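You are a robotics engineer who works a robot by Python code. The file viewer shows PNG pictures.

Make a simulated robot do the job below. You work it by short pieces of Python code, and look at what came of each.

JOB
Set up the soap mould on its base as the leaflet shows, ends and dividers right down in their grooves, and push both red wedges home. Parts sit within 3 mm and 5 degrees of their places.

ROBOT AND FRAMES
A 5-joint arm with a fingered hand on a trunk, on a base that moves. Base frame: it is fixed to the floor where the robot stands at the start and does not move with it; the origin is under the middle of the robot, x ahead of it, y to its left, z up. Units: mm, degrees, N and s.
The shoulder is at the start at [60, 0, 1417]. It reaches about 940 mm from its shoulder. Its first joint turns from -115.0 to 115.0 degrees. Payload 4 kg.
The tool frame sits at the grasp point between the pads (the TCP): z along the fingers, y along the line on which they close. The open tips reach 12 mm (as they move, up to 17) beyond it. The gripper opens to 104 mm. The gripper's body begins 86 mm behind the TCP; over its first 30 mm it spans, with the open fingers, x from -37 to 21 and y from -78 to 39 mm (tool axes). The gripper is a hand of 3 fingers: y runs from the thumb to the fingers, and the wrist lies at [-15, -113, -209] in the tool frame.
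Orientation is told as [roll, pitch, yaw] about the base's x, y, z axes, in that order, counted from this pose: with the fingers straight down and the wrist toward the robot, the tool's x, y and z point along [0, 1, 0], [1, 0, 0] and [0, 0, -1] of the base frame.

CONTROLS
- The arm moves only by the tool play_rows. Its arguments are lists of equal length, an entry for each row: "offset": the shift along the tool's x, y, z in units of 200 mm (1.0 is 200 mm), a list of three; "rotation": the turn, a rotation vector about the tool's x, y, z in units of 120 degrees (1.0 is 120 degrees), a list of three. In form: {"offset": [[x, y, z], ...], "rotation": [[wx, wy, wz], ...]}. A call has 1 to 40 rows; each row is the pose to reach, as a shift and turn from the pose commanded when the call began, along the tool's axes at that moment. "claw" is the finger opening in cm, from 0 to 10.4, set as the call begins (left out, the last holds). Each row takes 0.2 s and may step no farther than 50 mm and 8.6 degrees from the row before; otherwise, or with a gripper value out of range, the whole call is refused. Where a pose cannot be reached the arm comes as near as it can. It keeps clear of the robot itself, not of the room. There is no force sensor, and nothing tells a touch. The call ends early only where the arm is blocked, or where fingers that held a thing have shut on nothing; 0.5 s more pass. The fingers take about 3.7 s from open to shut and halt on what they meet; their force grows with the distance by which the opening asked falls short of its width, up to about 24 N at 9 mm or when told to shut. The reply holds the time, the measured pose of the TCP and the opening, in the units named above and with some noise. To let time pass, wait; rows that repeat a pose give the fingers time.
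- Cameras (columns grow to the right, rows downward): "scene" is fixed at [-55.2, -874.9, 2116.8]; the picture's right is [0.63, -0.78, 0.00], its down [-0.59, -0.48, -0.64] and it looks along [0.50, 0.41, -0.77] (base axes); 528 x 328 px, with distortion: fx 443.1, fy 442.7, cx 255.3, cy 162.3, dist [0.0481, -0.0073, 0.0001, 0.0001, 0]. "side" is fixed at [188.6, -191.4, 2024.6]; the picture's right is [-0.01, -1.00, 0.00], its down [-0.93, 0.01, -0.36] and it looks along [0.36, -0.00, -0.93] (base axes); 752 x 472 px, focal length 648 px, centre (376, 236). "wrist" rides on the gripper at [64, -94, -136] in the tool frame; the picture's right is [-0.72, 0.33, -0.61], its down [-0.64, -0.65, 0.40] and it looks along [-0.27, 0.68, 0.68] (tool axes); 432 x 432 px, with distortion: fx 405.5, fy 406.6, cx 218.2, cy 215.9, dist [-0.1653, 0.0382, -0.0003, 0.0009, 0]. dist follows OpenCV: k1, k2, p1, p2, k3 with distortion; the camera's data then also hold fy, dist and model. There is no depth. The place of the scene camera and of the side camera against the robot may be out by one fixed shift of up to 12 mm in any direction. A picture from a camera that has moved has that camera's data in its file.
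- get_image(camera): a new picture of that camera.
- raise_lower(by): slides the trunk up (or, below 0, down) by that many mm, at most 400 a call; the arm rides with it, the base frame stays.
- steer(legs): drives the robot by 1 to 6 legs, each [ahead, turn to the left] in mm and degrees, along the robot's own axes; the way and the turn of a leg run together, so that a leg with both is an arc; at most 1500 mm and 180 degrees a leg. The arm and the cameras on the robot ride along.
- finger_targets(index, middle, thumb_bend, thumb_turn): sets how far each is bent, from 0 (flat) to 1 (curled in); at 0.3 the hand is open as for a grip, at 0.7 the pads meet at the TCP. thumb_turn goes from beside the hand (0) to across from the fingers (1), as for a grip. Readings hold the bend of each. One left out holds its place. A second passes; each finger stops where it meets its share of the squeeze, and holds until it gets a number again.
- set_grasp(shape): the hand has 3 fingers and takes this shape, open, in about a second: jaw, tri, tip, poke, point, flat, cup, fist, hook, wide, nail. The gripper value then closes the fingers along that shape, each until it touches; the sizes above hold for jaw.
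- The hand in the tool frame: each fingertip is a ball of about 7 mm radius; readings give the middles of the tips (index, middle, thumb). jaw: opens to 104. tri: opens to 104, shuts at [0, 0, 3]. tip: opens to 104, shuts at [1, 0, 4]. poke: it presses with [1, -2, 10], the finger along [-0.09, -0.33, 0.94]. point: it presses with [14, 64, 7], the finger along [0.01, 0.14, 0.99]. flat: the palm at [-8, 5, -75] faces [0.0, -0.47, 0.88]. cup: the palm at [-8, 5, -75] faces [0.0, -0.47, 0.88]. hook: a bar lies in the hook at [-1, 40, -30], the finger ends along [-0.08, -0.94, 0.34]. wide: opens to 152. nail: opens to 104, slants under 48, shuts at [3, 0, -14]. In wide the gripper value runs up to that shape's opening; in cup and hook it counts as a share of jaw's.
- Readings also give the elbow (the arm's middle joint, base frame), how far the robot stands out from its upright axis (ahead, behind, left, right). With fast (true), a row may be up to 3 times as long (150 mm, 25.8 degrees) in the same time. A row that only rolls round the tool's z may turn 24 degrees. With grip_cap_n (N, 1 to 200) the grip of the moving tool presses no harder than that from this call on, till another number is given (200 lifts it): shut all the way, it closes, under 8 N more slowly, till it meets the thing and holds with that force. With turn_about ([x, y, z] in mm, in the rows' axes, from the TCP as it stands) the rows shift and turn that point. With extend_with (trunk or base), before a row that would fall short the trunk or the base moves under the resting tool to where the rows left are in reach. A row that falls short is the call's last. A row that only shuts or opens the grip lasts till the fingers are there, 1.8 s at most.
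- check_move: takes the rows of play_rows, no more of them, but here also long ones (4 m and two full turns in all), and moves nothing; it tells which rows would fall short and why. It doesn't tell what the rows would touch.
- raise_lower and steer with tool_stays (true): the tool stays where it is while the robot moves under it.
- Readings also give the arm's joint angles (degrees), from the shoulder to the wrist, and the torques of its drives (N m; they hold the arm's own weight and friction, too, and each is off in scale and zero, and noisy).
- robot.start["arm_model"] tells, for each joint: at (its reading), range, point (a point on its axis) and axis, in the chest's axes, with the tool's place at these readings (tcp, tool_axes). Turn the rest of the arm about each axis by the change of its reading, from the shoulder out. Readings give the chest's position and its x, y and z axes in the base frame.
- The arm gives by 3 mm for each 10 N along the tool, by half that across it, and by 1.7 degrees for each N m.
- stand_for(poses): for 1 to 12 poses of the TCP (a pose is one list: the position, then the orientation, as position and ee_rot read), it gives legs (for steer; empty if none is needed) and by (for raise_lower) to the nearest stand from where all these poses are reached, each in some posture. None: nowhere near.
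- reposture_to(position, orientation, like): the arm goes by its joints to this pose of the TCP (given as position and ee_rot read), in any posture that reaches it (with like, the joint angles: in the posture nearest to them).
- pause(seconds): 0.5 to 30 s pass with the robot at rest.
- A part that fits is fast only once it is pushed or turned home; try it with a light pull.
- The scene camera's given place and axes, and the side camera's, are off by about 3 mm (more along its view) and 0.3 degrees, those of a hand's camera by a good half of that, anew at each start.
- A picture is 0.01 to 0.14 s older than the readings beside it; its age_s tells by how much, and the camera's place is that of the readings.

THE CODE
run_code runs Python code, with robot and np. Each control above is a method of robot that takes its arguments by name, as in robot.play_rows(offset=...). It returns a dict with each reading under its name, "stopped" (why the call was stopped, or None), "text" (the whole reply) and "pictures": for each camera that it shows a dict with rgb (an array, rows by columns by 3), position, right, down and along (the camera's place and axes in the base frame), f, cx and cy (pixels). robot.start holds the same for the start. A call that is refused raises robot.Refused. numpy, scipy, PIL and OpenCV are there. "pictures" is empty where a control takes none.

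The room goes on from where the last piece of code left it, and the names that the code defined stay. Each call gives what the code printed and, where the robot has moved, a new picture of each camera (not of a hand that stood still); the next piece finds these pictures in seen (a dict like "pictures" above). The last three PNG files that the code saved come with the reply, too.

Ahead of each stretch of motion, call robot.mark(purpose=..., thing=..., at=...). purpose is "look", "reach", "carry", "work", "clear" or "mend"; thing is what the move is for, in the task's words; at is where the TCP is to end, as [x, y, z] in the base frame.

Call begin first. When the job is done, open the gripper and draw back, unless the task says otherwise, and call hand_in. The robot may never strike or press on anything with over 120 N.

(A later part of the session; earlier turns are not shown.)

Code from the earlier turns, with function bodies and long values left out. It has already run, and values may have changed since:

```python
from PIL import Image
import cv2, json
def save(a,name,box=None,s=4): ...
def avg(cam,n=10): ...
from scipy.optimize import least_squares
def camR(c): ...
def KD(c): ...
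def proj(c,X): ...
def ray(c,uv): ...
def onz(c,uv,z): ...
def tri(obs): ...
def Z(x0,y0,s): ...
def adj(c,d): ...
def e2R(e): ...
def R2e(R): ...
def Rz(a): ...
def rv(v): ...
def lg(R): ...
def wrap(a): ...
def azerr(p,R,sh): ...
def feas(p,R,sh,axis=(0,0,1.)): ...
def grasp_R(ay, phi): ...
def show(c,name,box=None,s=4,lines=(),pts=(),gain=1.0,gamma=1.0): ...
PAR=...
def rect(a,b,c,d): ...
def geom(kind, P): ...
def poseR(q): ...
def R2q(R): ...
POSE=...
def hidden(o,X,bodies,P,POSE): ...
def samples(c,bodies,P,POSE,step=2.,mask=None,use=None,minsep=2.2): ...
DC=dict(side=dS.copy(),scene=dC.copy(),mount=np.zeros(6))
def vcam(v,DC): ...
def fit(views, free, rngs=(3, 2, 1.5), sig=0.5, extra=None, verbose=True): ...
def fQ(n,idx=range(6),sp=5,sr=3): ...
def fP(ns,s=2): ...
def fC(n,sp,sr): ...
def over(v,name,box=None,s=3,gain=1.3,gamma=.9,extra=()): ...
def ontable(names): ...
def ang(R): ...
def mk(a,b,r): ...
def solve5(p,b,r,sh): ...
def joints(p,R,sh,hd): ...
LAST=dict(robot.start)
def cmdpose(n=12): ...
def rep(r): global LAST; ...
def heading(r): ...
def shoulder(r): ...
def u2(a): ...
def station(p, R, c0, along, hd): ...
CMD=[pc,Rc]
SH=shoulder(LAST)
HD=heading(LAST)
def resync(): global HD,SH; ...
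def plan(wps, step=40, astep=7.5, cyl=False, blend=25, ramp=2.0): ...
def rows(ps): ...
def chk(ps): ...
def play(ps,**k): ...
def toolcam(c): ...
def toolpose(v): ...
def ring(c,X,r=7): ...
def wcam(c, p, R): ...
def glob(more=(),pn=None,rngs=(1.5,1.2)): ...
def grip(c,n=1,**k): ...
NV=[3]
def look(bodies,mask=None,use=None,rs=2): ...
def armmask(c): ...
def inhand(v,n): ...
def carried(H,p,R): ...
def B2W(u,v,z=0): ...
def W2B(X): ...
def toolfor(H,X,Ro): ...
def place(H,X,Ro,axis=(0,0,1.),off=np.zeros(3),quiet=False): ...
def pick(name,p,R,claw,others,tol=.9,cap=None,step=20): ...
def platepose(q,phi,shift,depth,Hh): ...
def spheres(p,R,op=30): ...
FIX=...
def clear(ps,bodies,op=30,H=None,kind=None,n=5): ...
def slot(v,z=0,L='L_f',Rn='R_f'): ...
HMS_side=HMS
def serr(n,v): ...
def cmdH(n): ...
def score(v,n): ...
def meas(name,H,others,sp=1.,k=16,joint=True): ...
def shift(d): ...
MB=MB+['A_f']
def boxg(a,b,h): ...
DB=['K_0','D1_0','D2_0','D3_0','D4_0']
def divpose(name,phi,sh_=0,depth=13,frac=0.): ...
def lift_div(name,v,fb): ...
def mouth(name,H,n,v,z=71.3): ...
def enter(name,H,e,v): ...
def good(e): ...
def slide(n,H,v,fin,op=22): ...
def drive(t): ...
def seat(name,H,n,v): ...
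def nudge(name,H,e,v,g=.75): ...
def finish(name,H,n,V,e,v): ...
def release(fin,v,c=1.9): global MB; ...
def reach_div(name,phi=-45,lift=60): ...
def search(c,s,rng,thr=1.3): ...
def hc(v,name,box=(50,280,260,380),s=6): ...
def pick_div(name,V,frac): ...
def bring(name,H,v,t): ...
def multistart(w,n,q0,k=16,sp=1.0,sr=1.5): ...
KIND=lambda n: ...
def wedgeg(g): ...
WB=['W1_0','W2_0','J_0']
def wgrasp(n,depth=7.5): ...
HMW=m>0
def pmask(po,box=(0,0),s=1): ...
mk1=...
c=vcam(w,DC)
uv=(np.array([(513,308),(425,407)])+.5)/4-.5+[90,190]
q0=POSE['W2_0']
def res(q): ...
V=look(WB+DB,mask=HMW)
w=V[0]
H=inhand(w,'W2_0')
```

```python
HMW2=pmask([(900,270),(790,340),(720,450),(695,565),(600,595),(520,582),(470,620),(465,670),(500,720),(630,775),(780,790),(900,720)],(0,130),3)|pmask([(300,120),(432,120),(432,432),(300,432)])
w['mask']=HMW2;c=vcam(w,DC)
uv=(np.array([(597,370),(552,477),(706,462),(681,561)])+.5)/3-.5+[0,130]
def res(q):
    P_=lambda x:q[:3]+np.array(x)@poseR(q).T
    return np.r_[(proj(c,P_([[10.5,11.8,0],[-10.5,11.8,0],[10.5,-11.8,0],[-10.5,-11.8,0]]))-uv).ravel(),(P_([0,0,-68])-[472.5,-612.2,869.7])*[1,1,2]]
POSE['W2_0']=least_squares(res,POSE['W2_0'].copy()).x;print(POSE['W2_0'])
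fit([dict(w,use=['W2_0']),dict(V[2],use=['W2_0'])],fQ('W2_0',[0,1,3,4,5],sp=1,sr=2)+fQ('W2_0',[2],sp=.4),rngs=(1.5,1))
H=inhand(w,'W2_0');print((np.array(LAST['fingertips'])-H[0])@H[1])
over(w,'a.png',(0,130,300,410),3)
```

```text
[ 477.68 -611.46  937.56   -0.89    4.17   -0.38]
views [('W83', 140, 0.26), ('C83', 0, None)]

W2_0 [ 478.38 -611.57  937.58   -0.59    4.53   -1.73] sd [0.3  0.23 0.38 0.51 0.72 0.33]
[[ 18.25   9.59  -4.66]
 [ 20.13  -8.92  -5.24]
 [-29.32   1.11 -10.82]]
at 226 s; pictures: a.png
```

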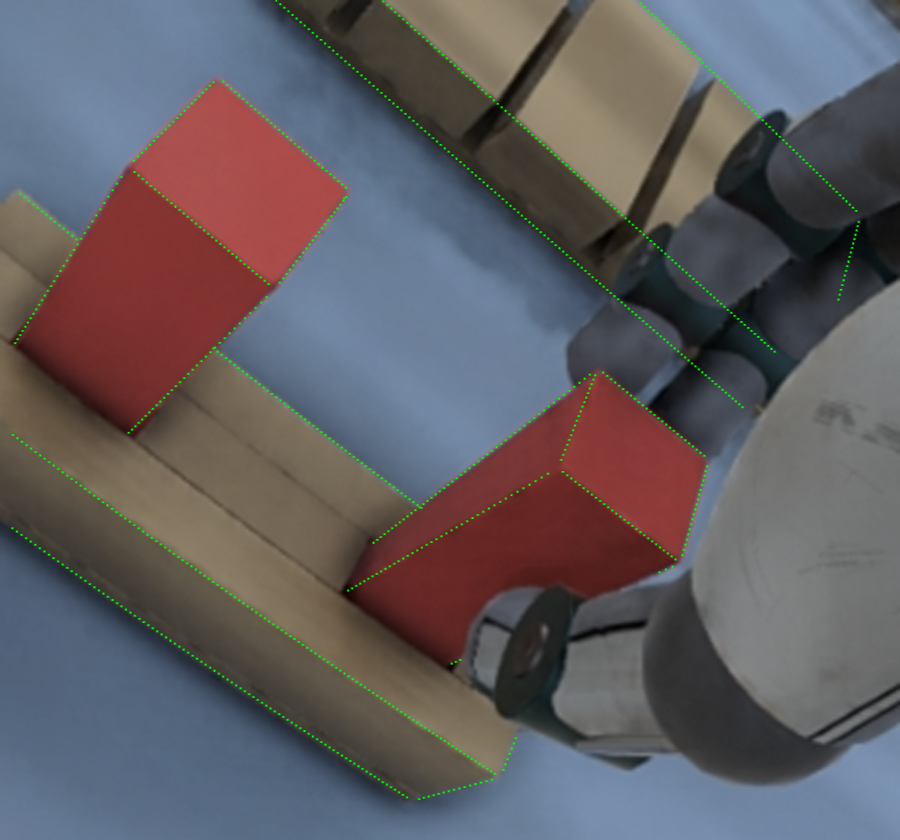

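```python
def wgrasp(n,depth=13.):
    q=POSE[n];Ro=Rz(q[5]);R=rv(Ro[:,1]*(q[4]-3.5))@grasp_R(q[5],0)
    return q[:3]-poseR(q)[:,2]*depth-R@np.array([-1.6,-.4,3.3]),R
pp,RR=toolpose(w);off=pp-CMD[0];print(off)
pG,RG=wgrasp('W2_0');RG2,tt=feas(pG-off,RG,SH);print(tt,pG-pp)
ps=plan([(pG-off,RG2)],step=8,ramp=1)
play(ps)
grip(0,2,grip_cap_n=7)
V=look(WB+DB,mask=HMW|HMS_side);w=V[0]
fit([dict(w,use=['W1_0','J_0','K_0'])],fC(w['id'],1.5,.12))
H=inhand(w,'W2_0');print((np.array(LAST['fingertips'])-H[0])@H[1])
over(w,'a.png',(90,190,300,410),4)
```

```text
[-0.18 -0.12 -1.36]
-0.47345794521144224 [ 5.14 -0.76 -5.68]
t 227.3 stop None pos [475.9, -610.2, 929.5] rot [-0.1, 1.2, -2.2] grip 34.6 base [3.6, -660.8, 94.3] chest [0.9, -665.1, 1191.3] hd 94.09
  j [96.4, 31.7, 0.0, 127.6, 0.0, -15.1, -0.2] tq [-0.8, -15.57, -0.27, -4.07, -0.09, -0.56, 0.07] tips [[6.0, 24.2, 4.4], [-10.9, 25.2, 4.5], [-1.2, -24.6, 2.8]]
  err [-2.14 -0.23  0.23] [-0.09  0.18  0.01]
t 229.1 stop None pos [476.0, -610.3, 929.4] rot [-0.2, 1.1, -2.2] grip 16.3 base [3.6, -660.8, 94.3] chest [0.9, -665.1, 1191.3] hd 94.08
  j [96.4, 31.7, 0.0, 127.6, 0.0, -15.2, -0.3] tq [-0.4, -14.64, -0.19, -4.42, -0.12, -0.71, 0.03] tips [[5.6, 13.2, 4.3], [-11.4, 12.4, 4.6], [-0.2, -16.8, 2.7]]
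  err [-2.04 -0.33  0.13] [-0.2   0.08  0.01]
rep-cmd [-0.82  0.87 -1.07] [-0.    0.04  0.03]
views [('W84', 638, 0.27)]

W84 [-0.56 -0.13 -0.49 -0.03  0.06 -0.04] sd [0.18 0.18 0.26 0.08 0.05 0.05]
[[ 12.64   7.35 -12.94]
 [ 11.71  -9.63 -13.46]
 [-17.45   1.82 -13.19]]
at 229 s; pictures: scene, wrist, side, a.png
```

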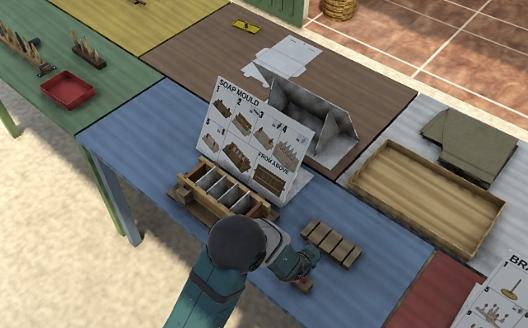

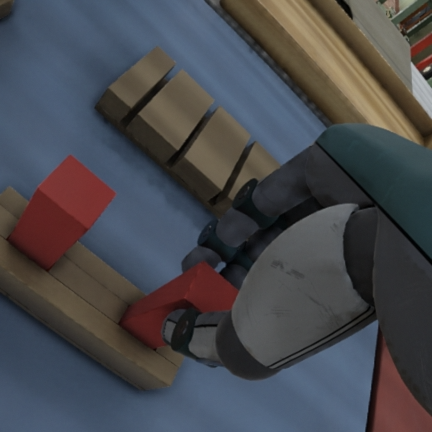

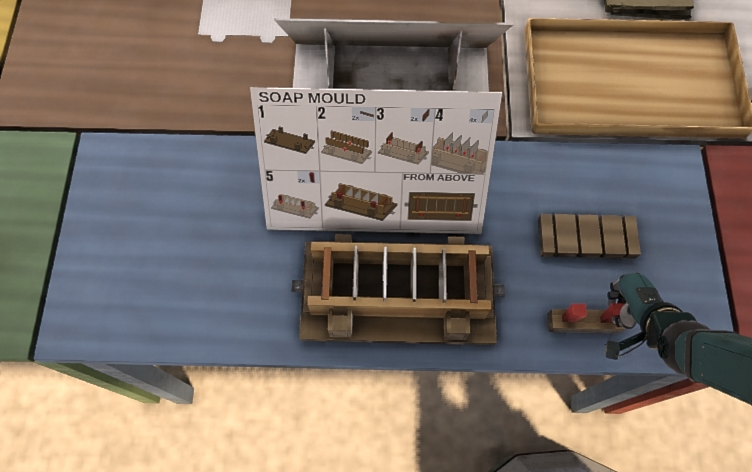

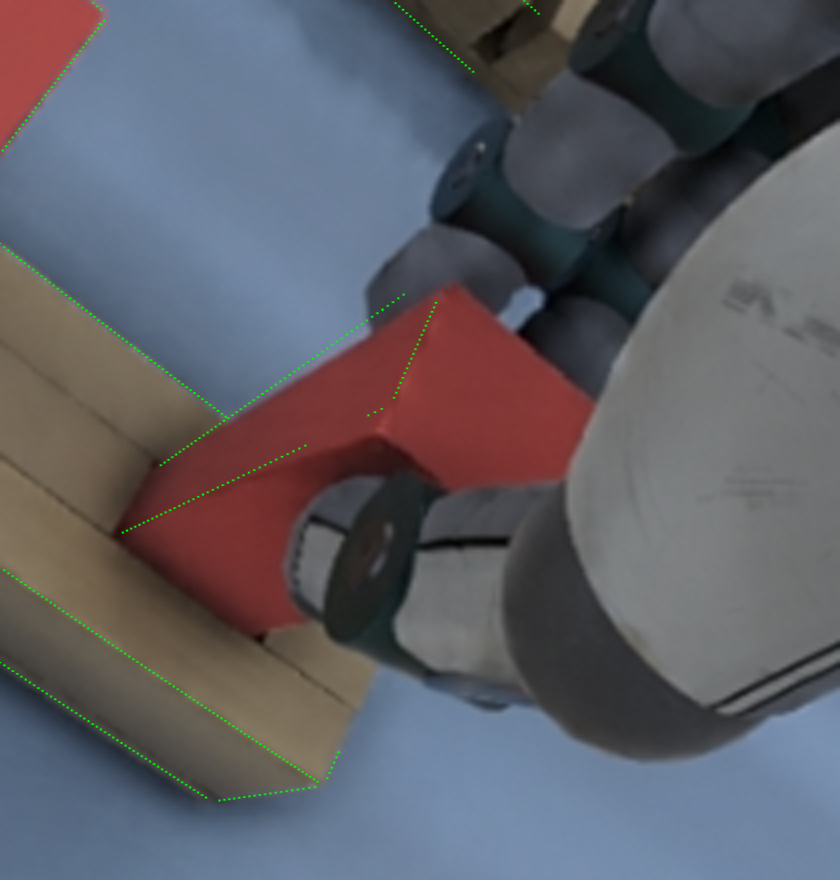

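```python
HMT=pmask([(840,120),(720,205),(640,320),(570,475),(450,485),(410,465),(340,478),(295,515),(282,580),(330,640),(420,680),(500,712),(545,715),(600,760),(700,765),(840,700)],(90,190),4)|pmask([(300,140),(330,118),(380,122),(432,170),(432,432),(420,425),(392,375),(378,328),(300,370)])
HMF=HMT|pmask([(840,0),(580,0),(565,65),(500,110),(430,175),(425,222),(365,280),(362,325),(450,272),(600,395),(840,200)],(90,190),4)|pmask([(300,140),(255,175),(232,182),(232,195),(300,195)])
w['mask']=HMT;c=vcam(w,DC)
uv=(np.array([(455,282),(380,432)])+.5)/4-.5+[90,190]
def res(q):
    P_=lambda x:q[:3]+np.array(x)@poseR(q).T
    return np.r_[(proj(c,P_([[10.5,11.8,0],[-10.5,11.8,0]]))-uv).ravel(),(P_([0,0,-68])-[472.5,-612.2,869.7])*[1,1,2],(q[5]+1.7)*.5]
POSE['W2_a']=least_squares(res,POSE['W2_0'].copy()).x;w['bodies']=['W1_0','J_0','K_0','W2_a']
fit([dict(w,use=['W2_a'])],fQ('W2_a',[0,1,3,4,5],sp=1,sr=2)+fQ('W2_a',[2],sp=.4),rngs=(1.5,1))
H=inhand(w,'W2_a');print((np.array(LAST['fingertips'])-H[0])@H[1])
over(w,'b.png',(90,190,300,410),4)
def wslot(v,zt,uface=None):
    # wedge pose with its far face on the near side's outer face, top centre at height zt above the base
    q=POSE['R_f']
    if uface is None: uface=W2B(q[:3]+poseR(q)@[-PAR['sT']/2,v,60])[0]
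    Ro=Rz(POSE['base'][5])@rv(np.array([0,-4.45,0]))
    return B2W(uface-10.5*np.cos(np.radians(4.45)),v,zt),Ro
X,Ro=wslot(-104,104);print(X)
pP,RP=toolfor(H,X,Ro);t,d=station(pP,RP,LAST['chest position'],HD,HD);print(np.array(ang(RP)),'drive',t,d)
dv=np.r_[t*u2(HD),0]
pA=pP-dv;pA[2]=1042;print(pA,CMD[0]);print(joints(pA,RP,SH,HD))
```

```text
views [('W84', 102, 0.17)]

W2_a [ 474.92 -612.    937.59    0.05    1.58   -3.21] sd [0.28 0.24 0.46 0.56 0.75 0.36]
[[ 15.2    8.12 -13.58]
 [ 14.69  -8.89 -13.85]
 [-14.71   1.81 -12.21]]
[ 470.58 -336.44  962.27]
[-1.02 48.08 -0.29] drive 265.6448811607029 364.63016761839395
[ 492.4  -599.19 1042.  ] [ 478.04 -609.97  929.27]
[ 95.12  15.63 128.8   -6.36  -0.29 367.51]
at 229 s; pictures: b.png
```

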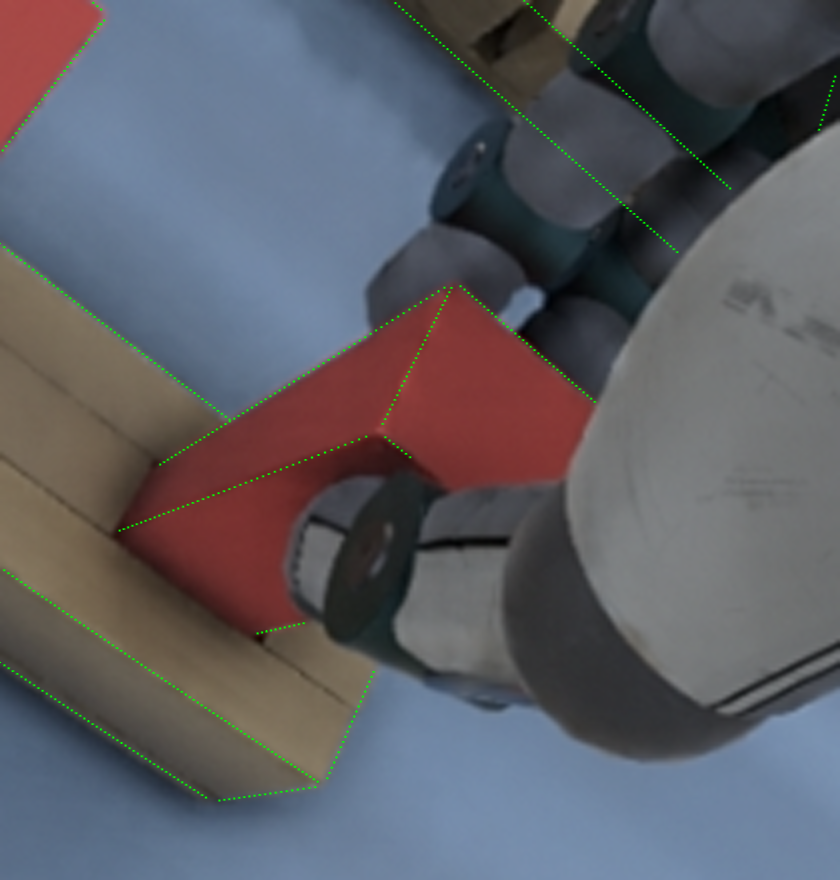

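```python
robot.mark(purpose='carry',thing='first red wedge',at=list(pP))
ps=plan([shift([0.5,0,55]),(pA,RP)],step=20,ramp=4,blend=15)
if chk(ps):
    play(ps)
    POSE['W2_b']=carried(H,*CMD)
    V=look(['W1_0','J_0','K_0','W2_b'],mask=HMF);w=V[0]
    fit([dict(w,use=['W1_0','J_0','K_0'])],fC(w['id'],1.2,.12))
    POSE['W2_b']=carried(H,*toolpose(w));w['mask']=HMT
    over(w,'a.png',(70,220,260,400),5)
```

```text
10 rows; joints min [ 94.97  15.64 127.56 -14.79  -0.29 367.55] max [ 96.3   31.25 128.8   -6.35  -0.   373.92]
every row is in reach
t 231.6 stop None pos [492.9, -599.5, 1042.5] rot [-0.1, -4.9, -0.6] grip 15.9 base [3.6, -660.8, 94.3] chest [0.8, -665.1, 1191.3] hd 94.08
  j [95.1, 15.7, 0.0, 128.6, 0.0, -6.1, -0.4] tq [-0.73, -12.33, -0.07, -5.71, -0.05, -0.7, 0.06] tips [[5.6, 13.2, 4.3], [-11.4, 12.4, 4.6], [-0.2, -16.8, 2.7]]
  err [ 0.5  -0.31  0.5 ] [0.09 0.02 0.05]
rep-cmd [-0.65  0.05 -0.56] [ 0.02  0.07 -0.13]
views [('W85', 358, 0.24)]

W85 [ 0.91  0.08 -1.47  0.02 -0.03 -0.03] sd [0.31 0.41 0.43 0.08 0.06 0.07]
at 232 s; pictures: scene, wrist, side, a.png
```

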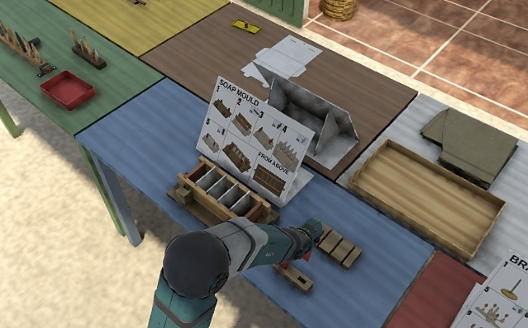

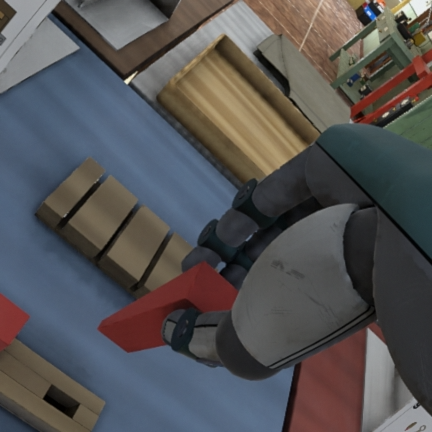

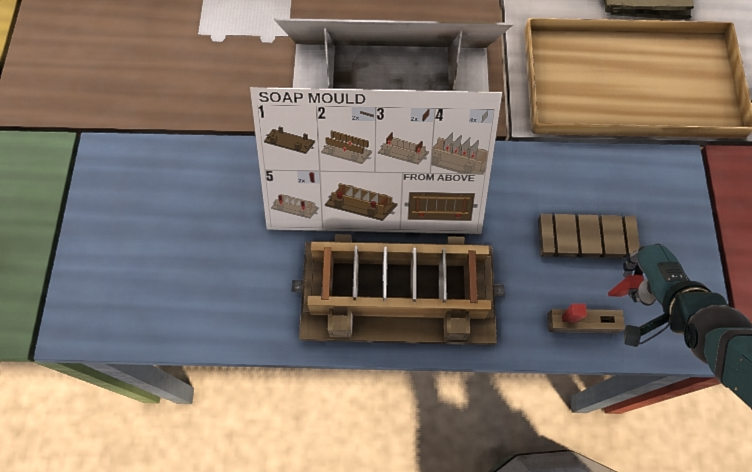

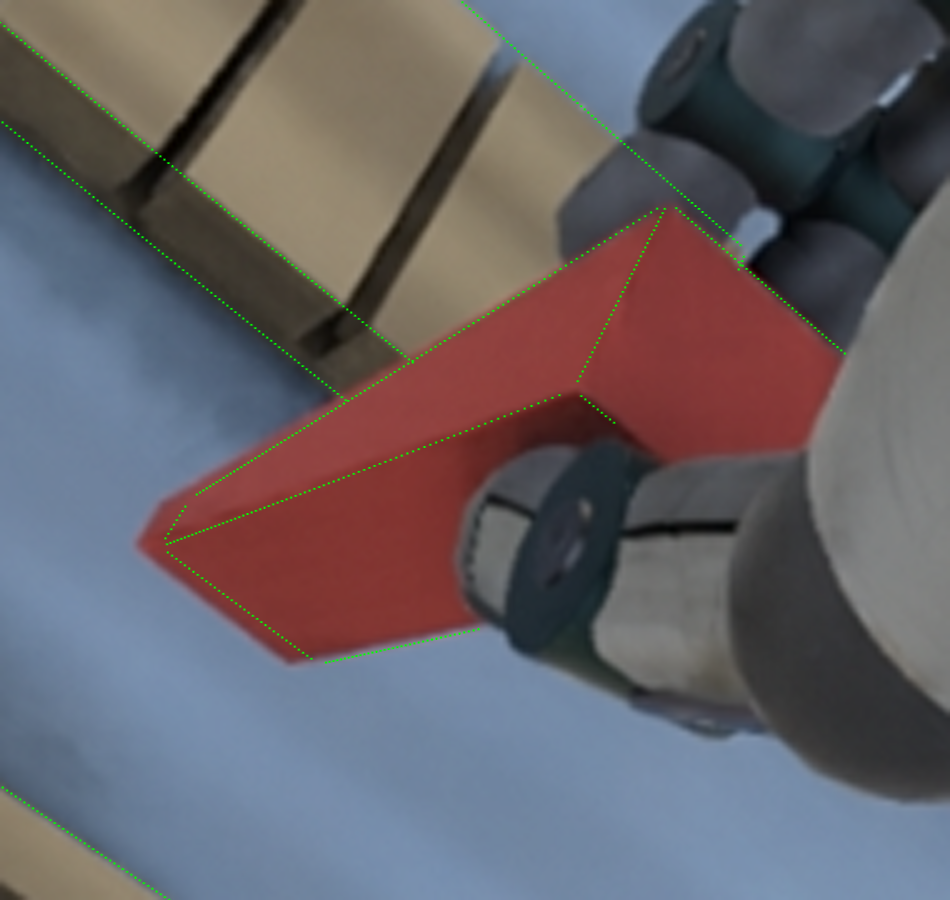

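```python
c=vcam(w,DC);PAR['wl']=96.
uv=(np.array([(670,203),(577,390),(160,502),(134,545),(289,664)])+.5)/5-.5+[70,220]
q0=POSE['W2_b'].copy()
def res(x):
    q=x[:6];L,b=x[6:]
    P_=lambda x:q[:3]+np.array(x)@poseR(q).T
    return np.r_[(proj(c,P_([[10.5,11.8,0],[-10.5,11.8,0],[b,11.8,-L],[-b,11.8,-L],[-b,-11.8,-L]]))-uv).ravel(),(q[:3]-q0[:3])*.5]
s=least_squares(res,np.r_[q0,96,3.5]);print(s.x,s.fun)
POSE['W2_b']=s.x[:6].copy();PAR['wl']=s.x[6];PAR['wa']=PAR['wb']=np.degrees(np.arctan((10.5-s.x[7])/s.x[6]))
sv=dict(V[1],use=['W2_b'],mask=None);cv_=dict(V[2],use=['W2_b'])
m=np.zeros(sv['c']['rgb'].shape[:2],bool);m[:,634:]=True;m[:277]=True;sv['mask']=m
fit([dict(w,use=['W2_b']),sv,cv_],fQ('W2_b',sp=1,sr=2)+fP('wl wa wb',2),rngs=(1.5,1),extra=lambda:[(PAR['wa']-PAR['wb'])*3])
over(w,'a.png',(70,220,260,400),5);over(sv,'b.png',(580,250,670,335),10)
```

```text
[ 489.88 -601.6  1049.32    1.6    -3.55   -1.89   91.94    3.1 ] [ 0.02  0.   -0.01 -0.02  0.07  0.05 -0.14 -0.02  0.07 -0.03 -0.07 -0.08 -0.04]
views [('W85', 169, 0.16), ('S85', 29, 0.34), ('C85', 1, 0.04)]
wl=91.35(1.11) wa=4.73(0.25) wb=4.71(0.23)
W2_b [ 489.81 -601.48 1049.73    1.69   -3.19   -1.53] sd [0.41 0.27 0.47 0.25 0.38 0.57]
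at 232 s; pictures: a.png, b.png
```

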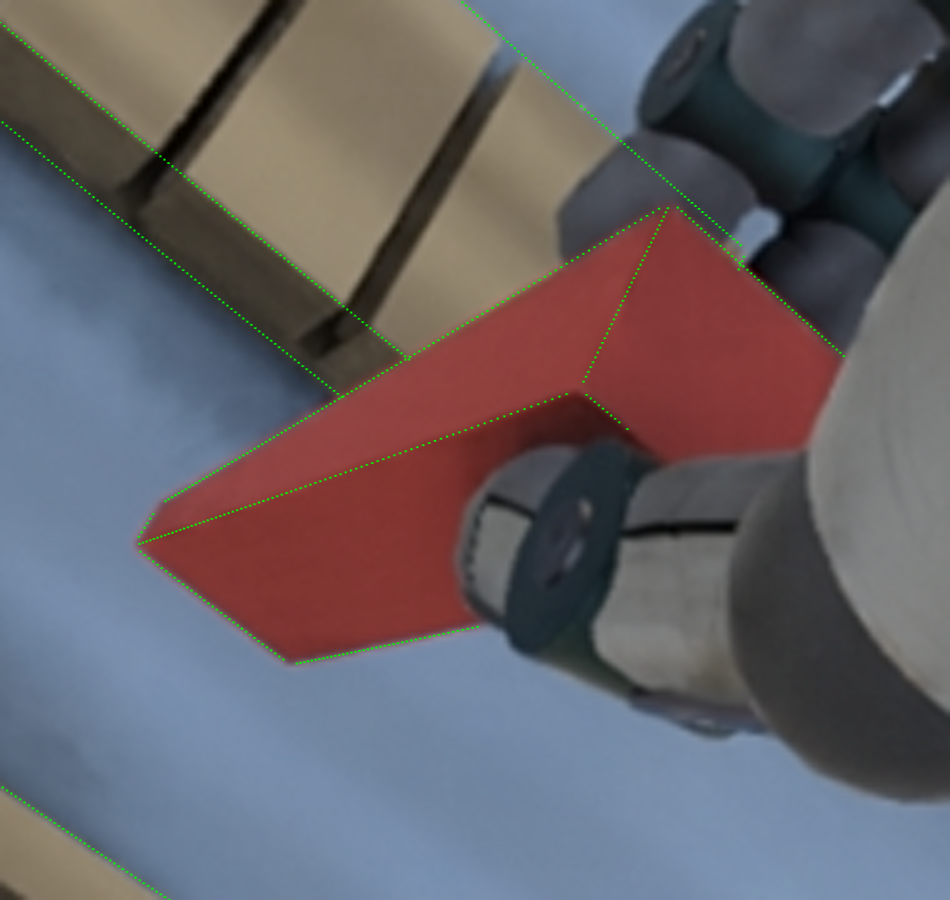

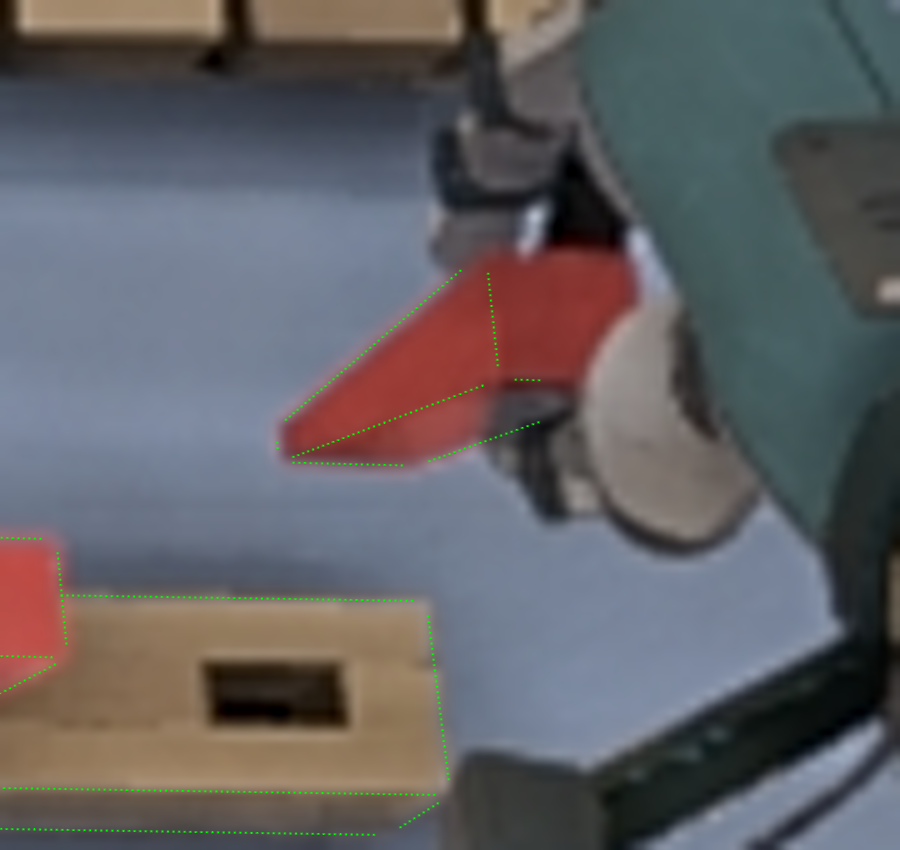

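```python
PAR.update(wa=4.7,wb=4.7,wl=91.)
H=inhand(w,'W2_b')
def wslot(v,zt,uface=None):
    q=POSE['R_f']
    if uface is None: uface=W2B(q[:3]+poseR(q)@[-PAR['sT']/2,v,60])[0]
    Ro=Rz(POSE['base'][5])@rv(np.array([0,-PAR['wa'],0]))
    return B2W(uface-10.5*np.cos(np.radians(PAR['wa'])),v,zt),Ro
def wrep(n,v):
    q=POSE[n];Rq=poseR(q);b=10.5-PAR['wl']*np.tan(np.radians(PAR['wa']));qs=POSE['R_f']
    uf=W2B(qs[:3]+poseR(qs)@[-PAR['sT']/2,v,60])[0]
    T=W2B(q[:3]+Rq@[10.5,0,0])-[uf,v,0];B_=W2B(q[:3]+Rq@[b,0,-PAR['wl']])-[uf,v,0]
    print('WEDGE far top edge',T,'far tip edge',B_,'angles',R2q(Rz(POSE['base'][5]).T@Rq),'side face u %.2f'%uf);return T,B_
def wmeas(name,H,others,sp=1.2):
    n=f'{name}_{NV[0]}';POSE[n]=carried(H,*CMD)
    V=look(others+[n],mask=HMF);w=V[0]
    fit([dict(w,use=others)],fC(w['id'],sp,.12),rngs=(3,2,1.2))
    POSE[n]=carried(H,*toolpose(w))
    fit([dict(w,use=[n],mask=HMT),dict(V[1],use=[n]),dict(V[2],use=[n])],fQ(n,sp=.7,sr=2),rngs=(3,2,1.5,1))
    H2=inhand(w,n);p,R=toolpose(w)
    print('in-hand change',H2[0]-H[0],lg(H2[1]@H[1].T),'| tool-cmd',p-CMD[0],lg(R@CMD[1].T))
    return H2,n,V
X,Ro=wslot(-104,104)
pP,RP=toolfor(H,X,Ro);t,d=station(pP,RP,LAST['chest position'],HD,HD);print(np.array(ang(RP)),'drive',t,d)
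dv=np.r_[t*u2(HD),0]
if clear([(CMD[0]+dv*s,CMD[1]) for s in np.linspace(0,1,40)],MB+DB+['W1_0'],16,H,'wedge')>10:
    drive(t-2)
    H,n,V=wmeas('W2',H,MB);wrep(n,-104);over(V[0],'a.png',s=2)
    pP,RP=toolfor(H,X,Ro);print(station(pP,RP,LAST['chest position'],HD,HD))
```

```text
[-3.11 46.57 -2.71] drive 285.17742436892473 362.0112342026835
[('W1_0', (22.4, 'part', 11)), ('D4_f', (24.6, 'part', 37)), ('R_f', (32.1, 'part', 30)), ('A_f', (34.4, 'part', 33)), ('base', (47.1, 'part', 35))]
t 234.0 stop None pos [473.6, -318.4, 1042.7] rot [-0.2, -4.7, -1.0] grip 16.2 base [-19.9, -379.7, 93.4] chest [-19.6, -382.3, 1189.8] hd 93.81
  j [95.1, 15.7, 0.0, 128.6, 0.0, -6.1, -0.4] tq [-0.37, -12.62, 0.01, -5.55, -0.11, -0.69, 0.14] tips [[5.6, 13.2, 4.3], [-11.4, 12.4, 4.6], [-0.2, -16.8, 2.7]]
cmd [ 473.77 -317.85 1042.05] [-1.31 48.17 -0.39] azerr 0.18
rep-cmd [-0.35 -0.31 -0.5 ] [ 0.11 -0.11 -0.04]
views [('W86', 1144, 0.18)]

W86 [-0.7  -1.1  -1.05  0.02 -0.1   0.01] sd [0.26 0.33 0.22 0.06 0.06 0.04]
views [('W86', 142, 0.17), ('S86', 0, None), ('C86', 9, 0.12)]

W2_86 [ 470.05 -320.91 1050.51    0.71   -3.57   -2.17] sd [0.35 0.27 0.4  0.22 0.14 0.54]
in-hand change [ 0.28 -0.11 -0.05] [-0.29 -1.    0.33] | tool-cmd [-0.54 -1.09 -1.11] [ 0.08 -0.15 -0.01]
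WEDGE far top edge [ -1.    15.43 192.89] far tip edge [ -2.8   16.57 101.6 ] angles [ 0.71 -3.57 -0.39] side face u -50.04
(np.float64(-11.92359960860112), np.float64(361.6709964212645))
at 234 s; pictures: scene, wrist, side, a.png
```

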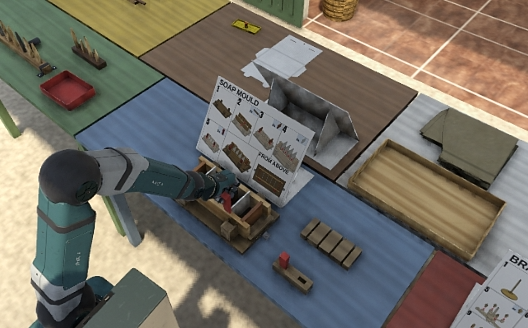

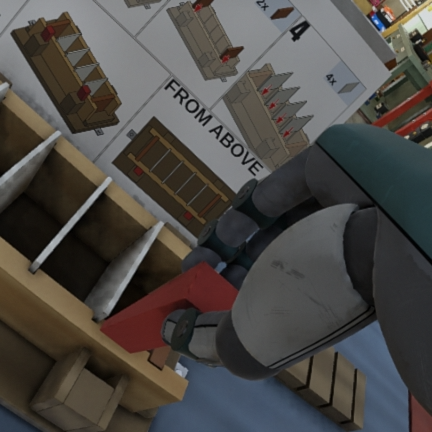

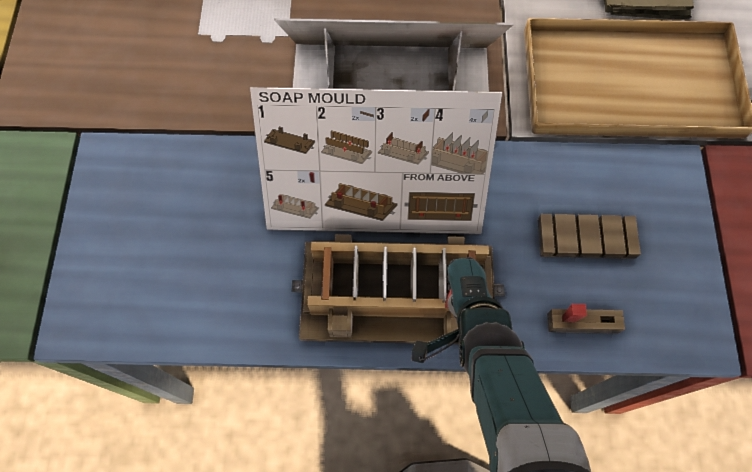

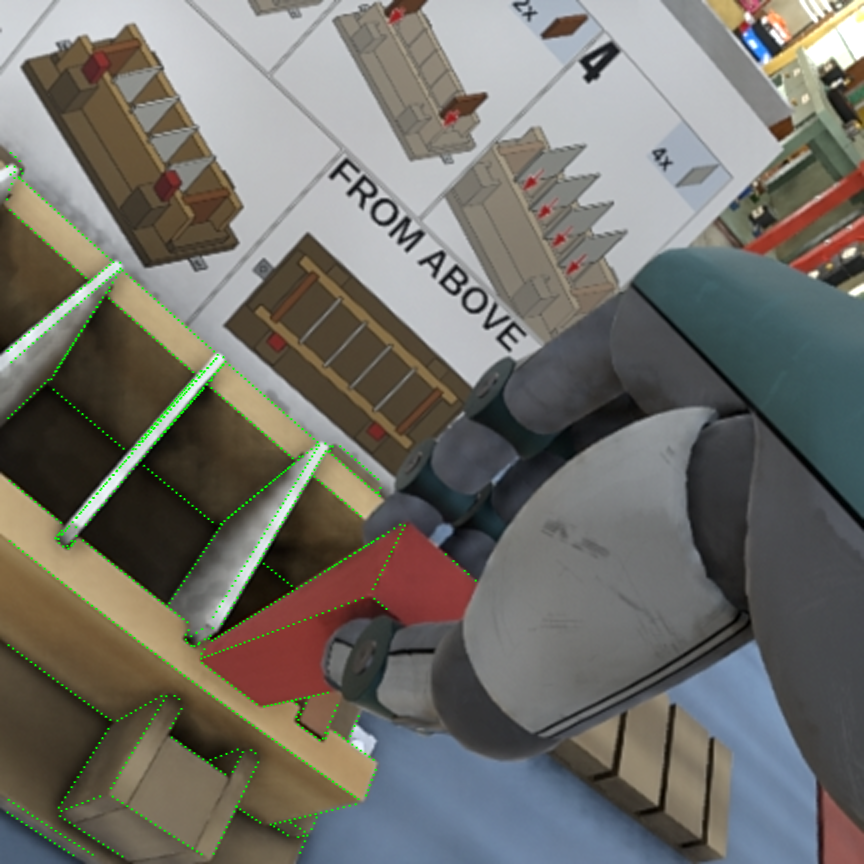

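```python
V_leaf=V
c=dict(vcam(V[0],DC));c['rgb']=avg('wrist',20)['rgb']
_,o,Rl,_=FIX[0]
def onleaf(c,uv):
    X=onz(c,uv,900.);d=X-c['position'];s=((o-c['position'])@Rl[:,0])/(d@Rl[:,0]);return (c['position']+s*d-o)@Rl
cc=onleaf(c,np.array([66,72.]));print(cc)
g=np.stack(np.meshgrid(np.arange(1200),np.arange(800)),-1).reshape(-1,2)
P3=o+np.c_[np.zeros(len(g)),cc[1]-(g[:,0]-600)/8,cc[2]-(g[:,1]-400)/8]@Rl.T
uv=proj(c,P3).reshape(800,1200,2).astype(np.float32)
LEAF=np.clip(cv2.remap(c['rgb'].astype(np.float32),uv[...,0],uv[...,1],cv2.INTER_CUBIC)*1.9,0,255).astype(np.uint8)
Image.fromarray(LEAF).save('b.png')
off=toolpose(V[0])[0]-CMD[0]
X,Ro=wslot(-104,91+58);ex=Rz(POSE['base'][5])[:,0]
wp=[place(H,X-ex*3.5+[0,0,20],Ro,off=off),place(H,X-ex*3.5,Ro,off=off)]
ps=plan(wp,step=14,astep=2,ramp=3,blend=8)
if clear(ps,MB,16,H,'wedge')>2:
    play(ps);H,n,V=wmeas('W2',H,MB);wrep(n,-104);over(V[0],'a.png',(0,200,260,432),4)
```

```text
[   0.   -182.51   69.68]
residual turn -1.25
residual turn -1.25
[('R_f', (2.8, 'part', 6)), ('base', (4.4, 'part', 6)), ('A_f', (15.7, 'part', 4)), ('D4_f', (15.9, 'part', 2)), ('D3_f', (53.1, 'part', 0))]
t 235.8 stop None pos [472.1, -334.4, 998.7] rot [-0.9, -6.1, -2.0] grip 15.0 base [-19.8, -379.8, 93.4] chest [-19.5, -382.0, 1189.8] hd 93.82
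  j [96.9, 21.8, 0.0, 130.5, 0.0, -15.4, -1.3] tq [-0.26, -13.52, -0.16, -4.91, -0.07, -0.83, 0.06] tips [[5.6, 13.2, 4.3], [-11.4, 12.4, 4.6], [-0.2, -16.8, 2.7]]
  err [ 1.08 -0.95 -0.16] [ 0.01 -0.   -0.14]
rep-cmd [-0.03 -0.12 -0.88] [ 0.18 -0.01 -0.12]
views [('W87', 1224, 0.2)]

W87 [-0.45 -1.01 -0.58  0.09 -0.02 -0.07] sd [0.19 0.27 0.18 0.05 0.05 0.04]
views [('W87', 140, 0.15), ('S87', 0, None), ('C87', 9, 0.29)]

W2_87 [ 466.85 -336.41 1007.16   -0.76   -4.66   -1.88] sd [0.38 0.27 0.41 0.19 0.19 0.61]
in-hand change [-0.22 -0.19  0.01] [ 0.05 -0.8  -1.3 ] | tool-cmd [-0.56 -0.93 -1.18] [ 0.17 -0.02 -0.13]
WEDGE far top edge [ -3.73  -0.1  149.75] far tip edge [-3.79 -1.3  58.45] angles [-0.76 -4.66 -0.11] side face u -50.04
at 236 s; pictures: scene, wrist, side, b.png, a.png
```

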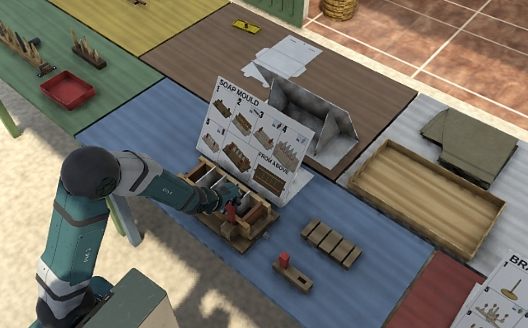

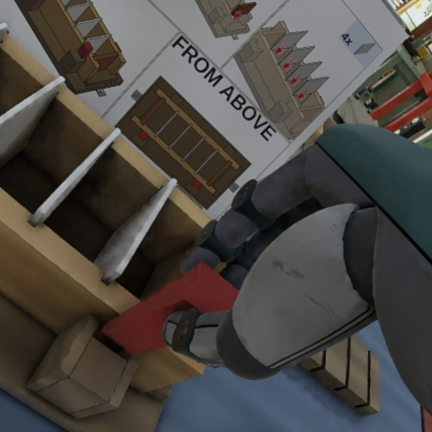

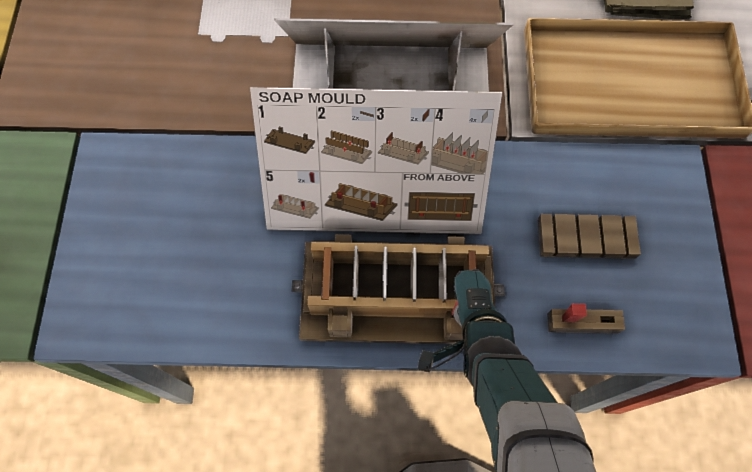

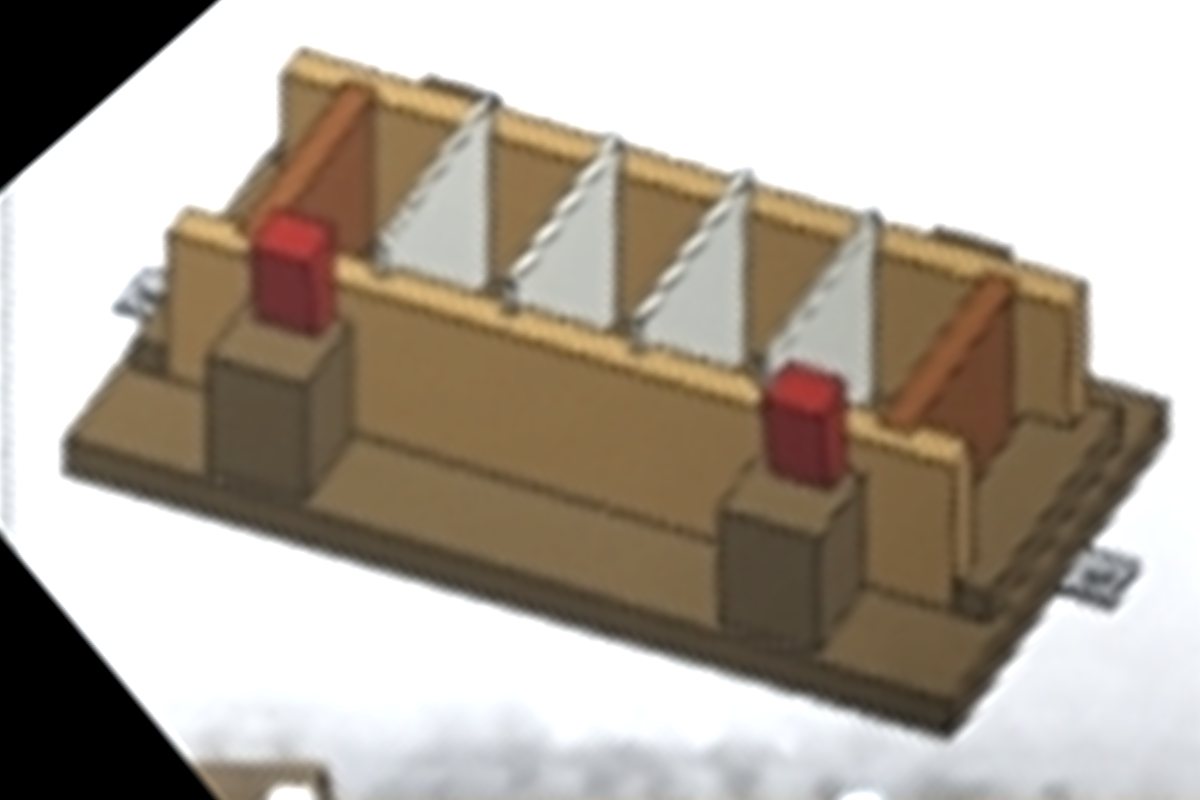

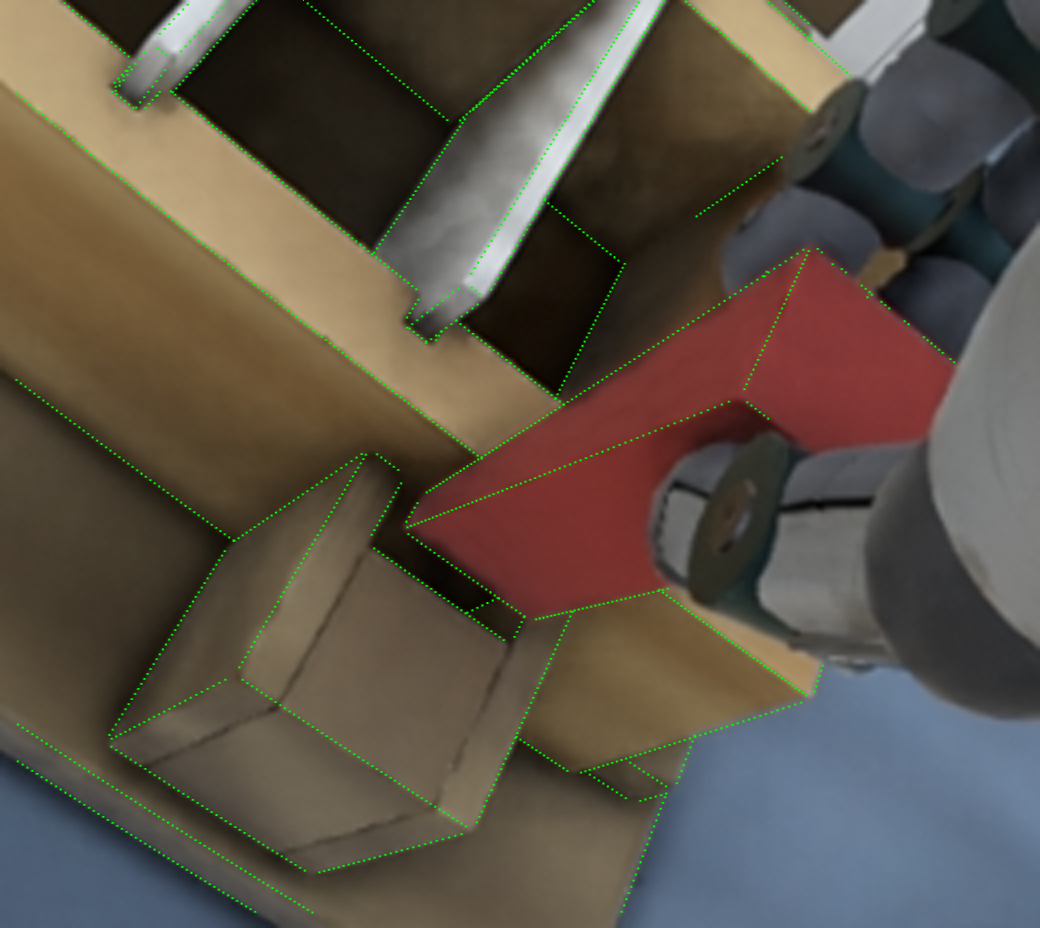

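```python
play([shift([0.1,.9,-.5]),shift([.3,1.4,-2]),shift([.5,1.4,-5]),shift([.8,1.3,-10])])
H,n,V=wmeas('W2',H,MB);T,B_=wrep(n,-104);over(V[0],'a.png',(0,200,260,432),4)
```

```text
t 237.0 stop None pos [471.5, -331.6, 988.6] rot [-0.8, -6.1, -2.0] grip 14.9 base [-19.8, -379.8, 93.4] chest [-19.7, -382.0, 1189.8] hd 93.82
  j [96.7, 23.6, 0.0, 130.4, 0.0, -17.0, -1.2] tq [-0.25, -13.74, -0.08, -5.12, -0.12, -0.83, 0.11] tips [[5.6, 13.2, 4.3], [-11.4, 12.4, 4.6], [-1.2, -17.3, 3.7]]
  err [-0.32  0.55 -0.26] [ 0.11 -0.   -0.28]
rep-cmd [-0.34  0.57 -0.88] [ 0.13  0.04 -0.24]
views [('W88', 1227, 0.22)]

W88 [-0.33 -1.17 -0.9   0.2  -0.03 -0.02] sd [0.19 0.25 0.18 0.05 0.05 0.04]
views [('W88', 120, 0.15), ('S88', 0, None), ('C88', 9, 0.16)]

W2_88 [ 467.51 -334.78  996.78   -0.66   -4.37   -1.08] sd [0.39 0.27 0.41 0.26 0.27 0.66]
in-hand change [-0.   -0.07 -0.07] [ 0.27  0.08 -0.66] | tool-cmd [-0.64 -0.57 -1.63] [ 0.26 -0.01 -0.14]
WEDGE far top edge [ -3.12   1.7  139.3 ] far tip edge [-3.65  0.64 48.  ] angles [-0.66 -4.37  0.69] side face u -50.04
at 237 s; pictures: scene, wrist, side, a.png
```

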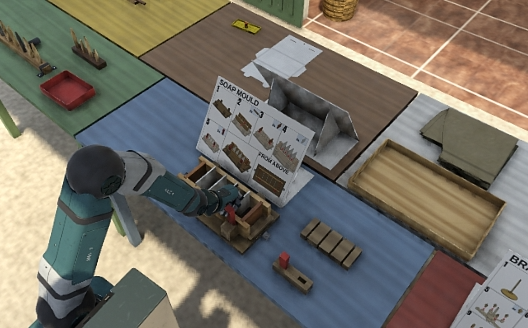

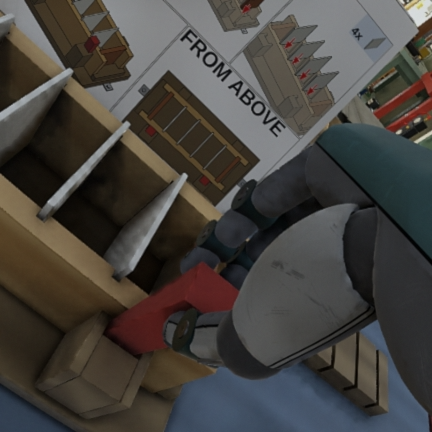

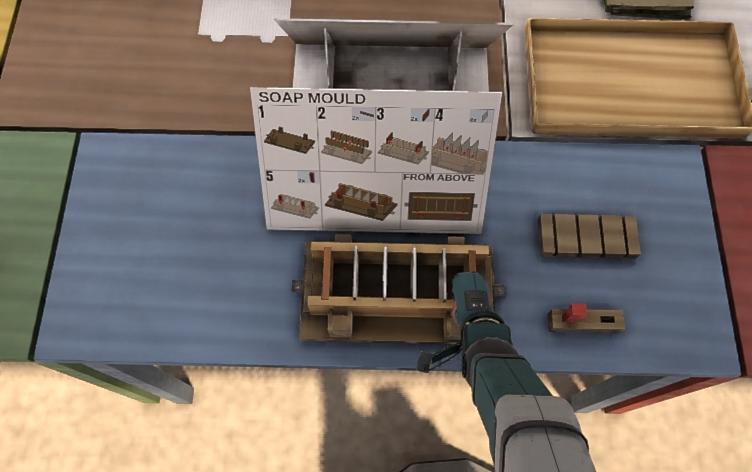

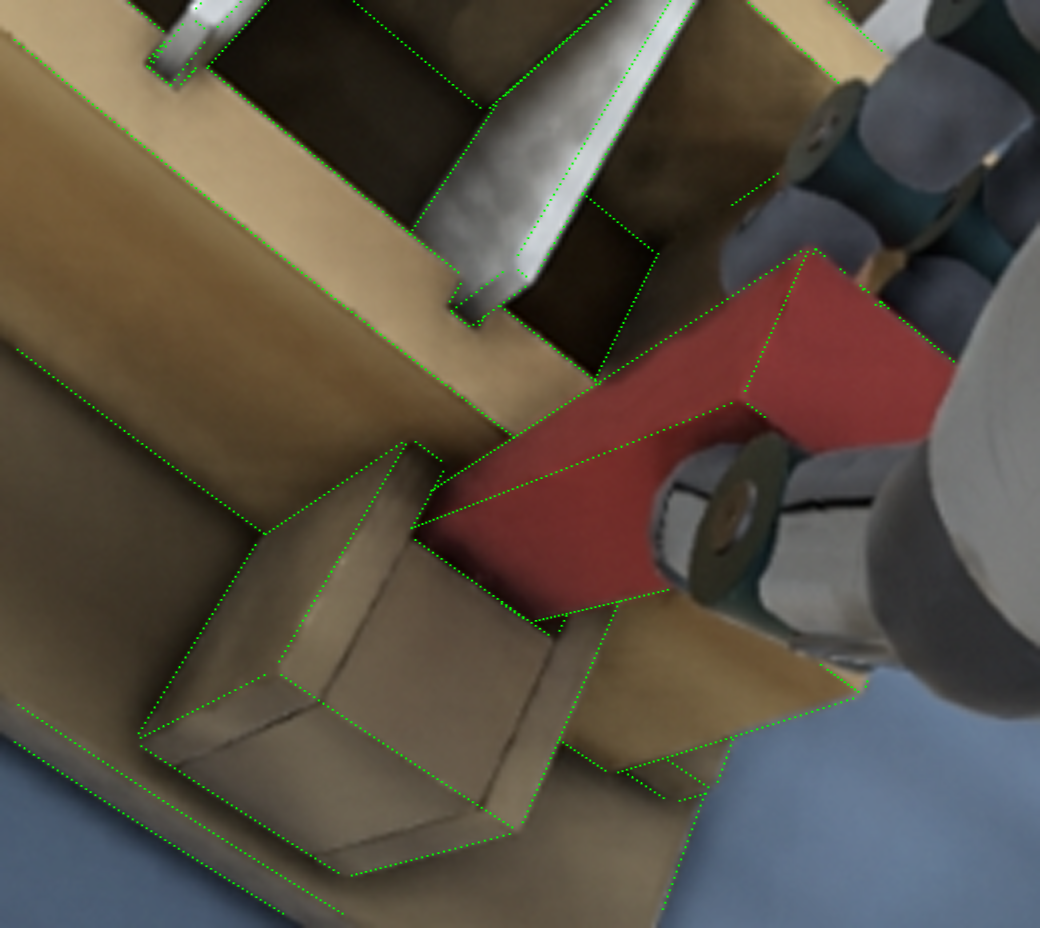

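```python
ps=plan([shift([3.0,-1.1,-33]),shift([4.1,-1.3,-43])],step=8,ramp=3,blend=3)
clear(ps,MB,16)
play(ps)
H0=H
H,n,V=wmeas('W2',H,MB);T,B_=wrep(n,-104)
fit([dict(V[0],use=MB),V[1],V[2]],fC(V[0]['id'],1,.1)+fQ('R_f',[0,4,5],1,.5),rngs=(2,1.5,1));print(W2B(POSE['R_f'][:3]))
T,B_=wrep(n,-104)
over(V[0],'a.png',(0,200,260,432),4)
```

```text
[('D4_f', (6.5, 'index', 8)), ('R_f', (7.2, 'index', 8)), ('A_f', (12.7, 'middle', 8)), ('base', (19.7, 'thumb', 8)), ('D3_f', (58.8, 'index', 8))]
t 239.0 stop None pos [475.5, -333.6, 945.7] rot [-0.8, -6.1, -2.0] grip 15.5 base [-19.8, -379.8, 93.4] chest [-19.5, -382.0, 1189.8] hd 93.82
  j [96.8, 31.0, 0.0, 128.9, 0.0, -22.9, -1.2] tq [-0.37, -14.83, 0.0, -3.98, -0.09, -0.84, 0.06] tips [[5.6, 13.2, 4.3], [-11.4, 12.4, 4.6], [-0.1, -16.9, 2.7]]
  err [-0.42 -0.15 -0.16] [ 0.11 -0.   -0.16]
rep-cmd [ 0.31  0.44 -1.58] [ 0.24  0.04 -0.05]
views [('W89', 1270, 0.43)]

W89 [-2.03 -0.71 -1.41  0.1  -0.43  0.  ] sd [0.17 0.21 0.17 0.05 0.05 0.04]
views [('W89', 60, 0.11), ('S89', 0, None), ('C89', 2, 0.38)]

W2_89 [ 471.22 -335.68  953.86   -0.39   -4.46   -1.48] sd [0.42 0.28 0.46 0.69 0.68 0.64]
in-hand change [-0.13  0.06 -0.17] [0.31 0.26 0.4 ] | tool-cmd [-1.   -0.05 -1.7 ] [ 0.22 -0.41 -0.02]
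WEDGE far top edge [ 0.61  0.84 96.4 ] far tip edge [0.23 0.21 5.1 ] angles [-0.39 -4.46  0.29] side face u -50.04
views [('W89', 1272, 0.19), ('S89', 674, 0.18), ('C89', 237, 0.13)]

W89 [-0.32 -0.39 -0.01  0.07  0.01 -0.05] sd [0.2  0.2  0.19 0.04 0.06 0.04]
R_f [ 493.52 -233.15  858.82    0.01   -0.05   -1.38] sd [0.17 0.16 0.06]
[-40.79  -0.05   0.54]
WEDGE far top edge [-1.39  0.84 96.4 ] far tip edge [-1.77  0.21  5.1 ] angles [-0.39 -4.46  0.29] side face u -48.04
at 239 s; pictures: scene, wrist, side, a.png
```

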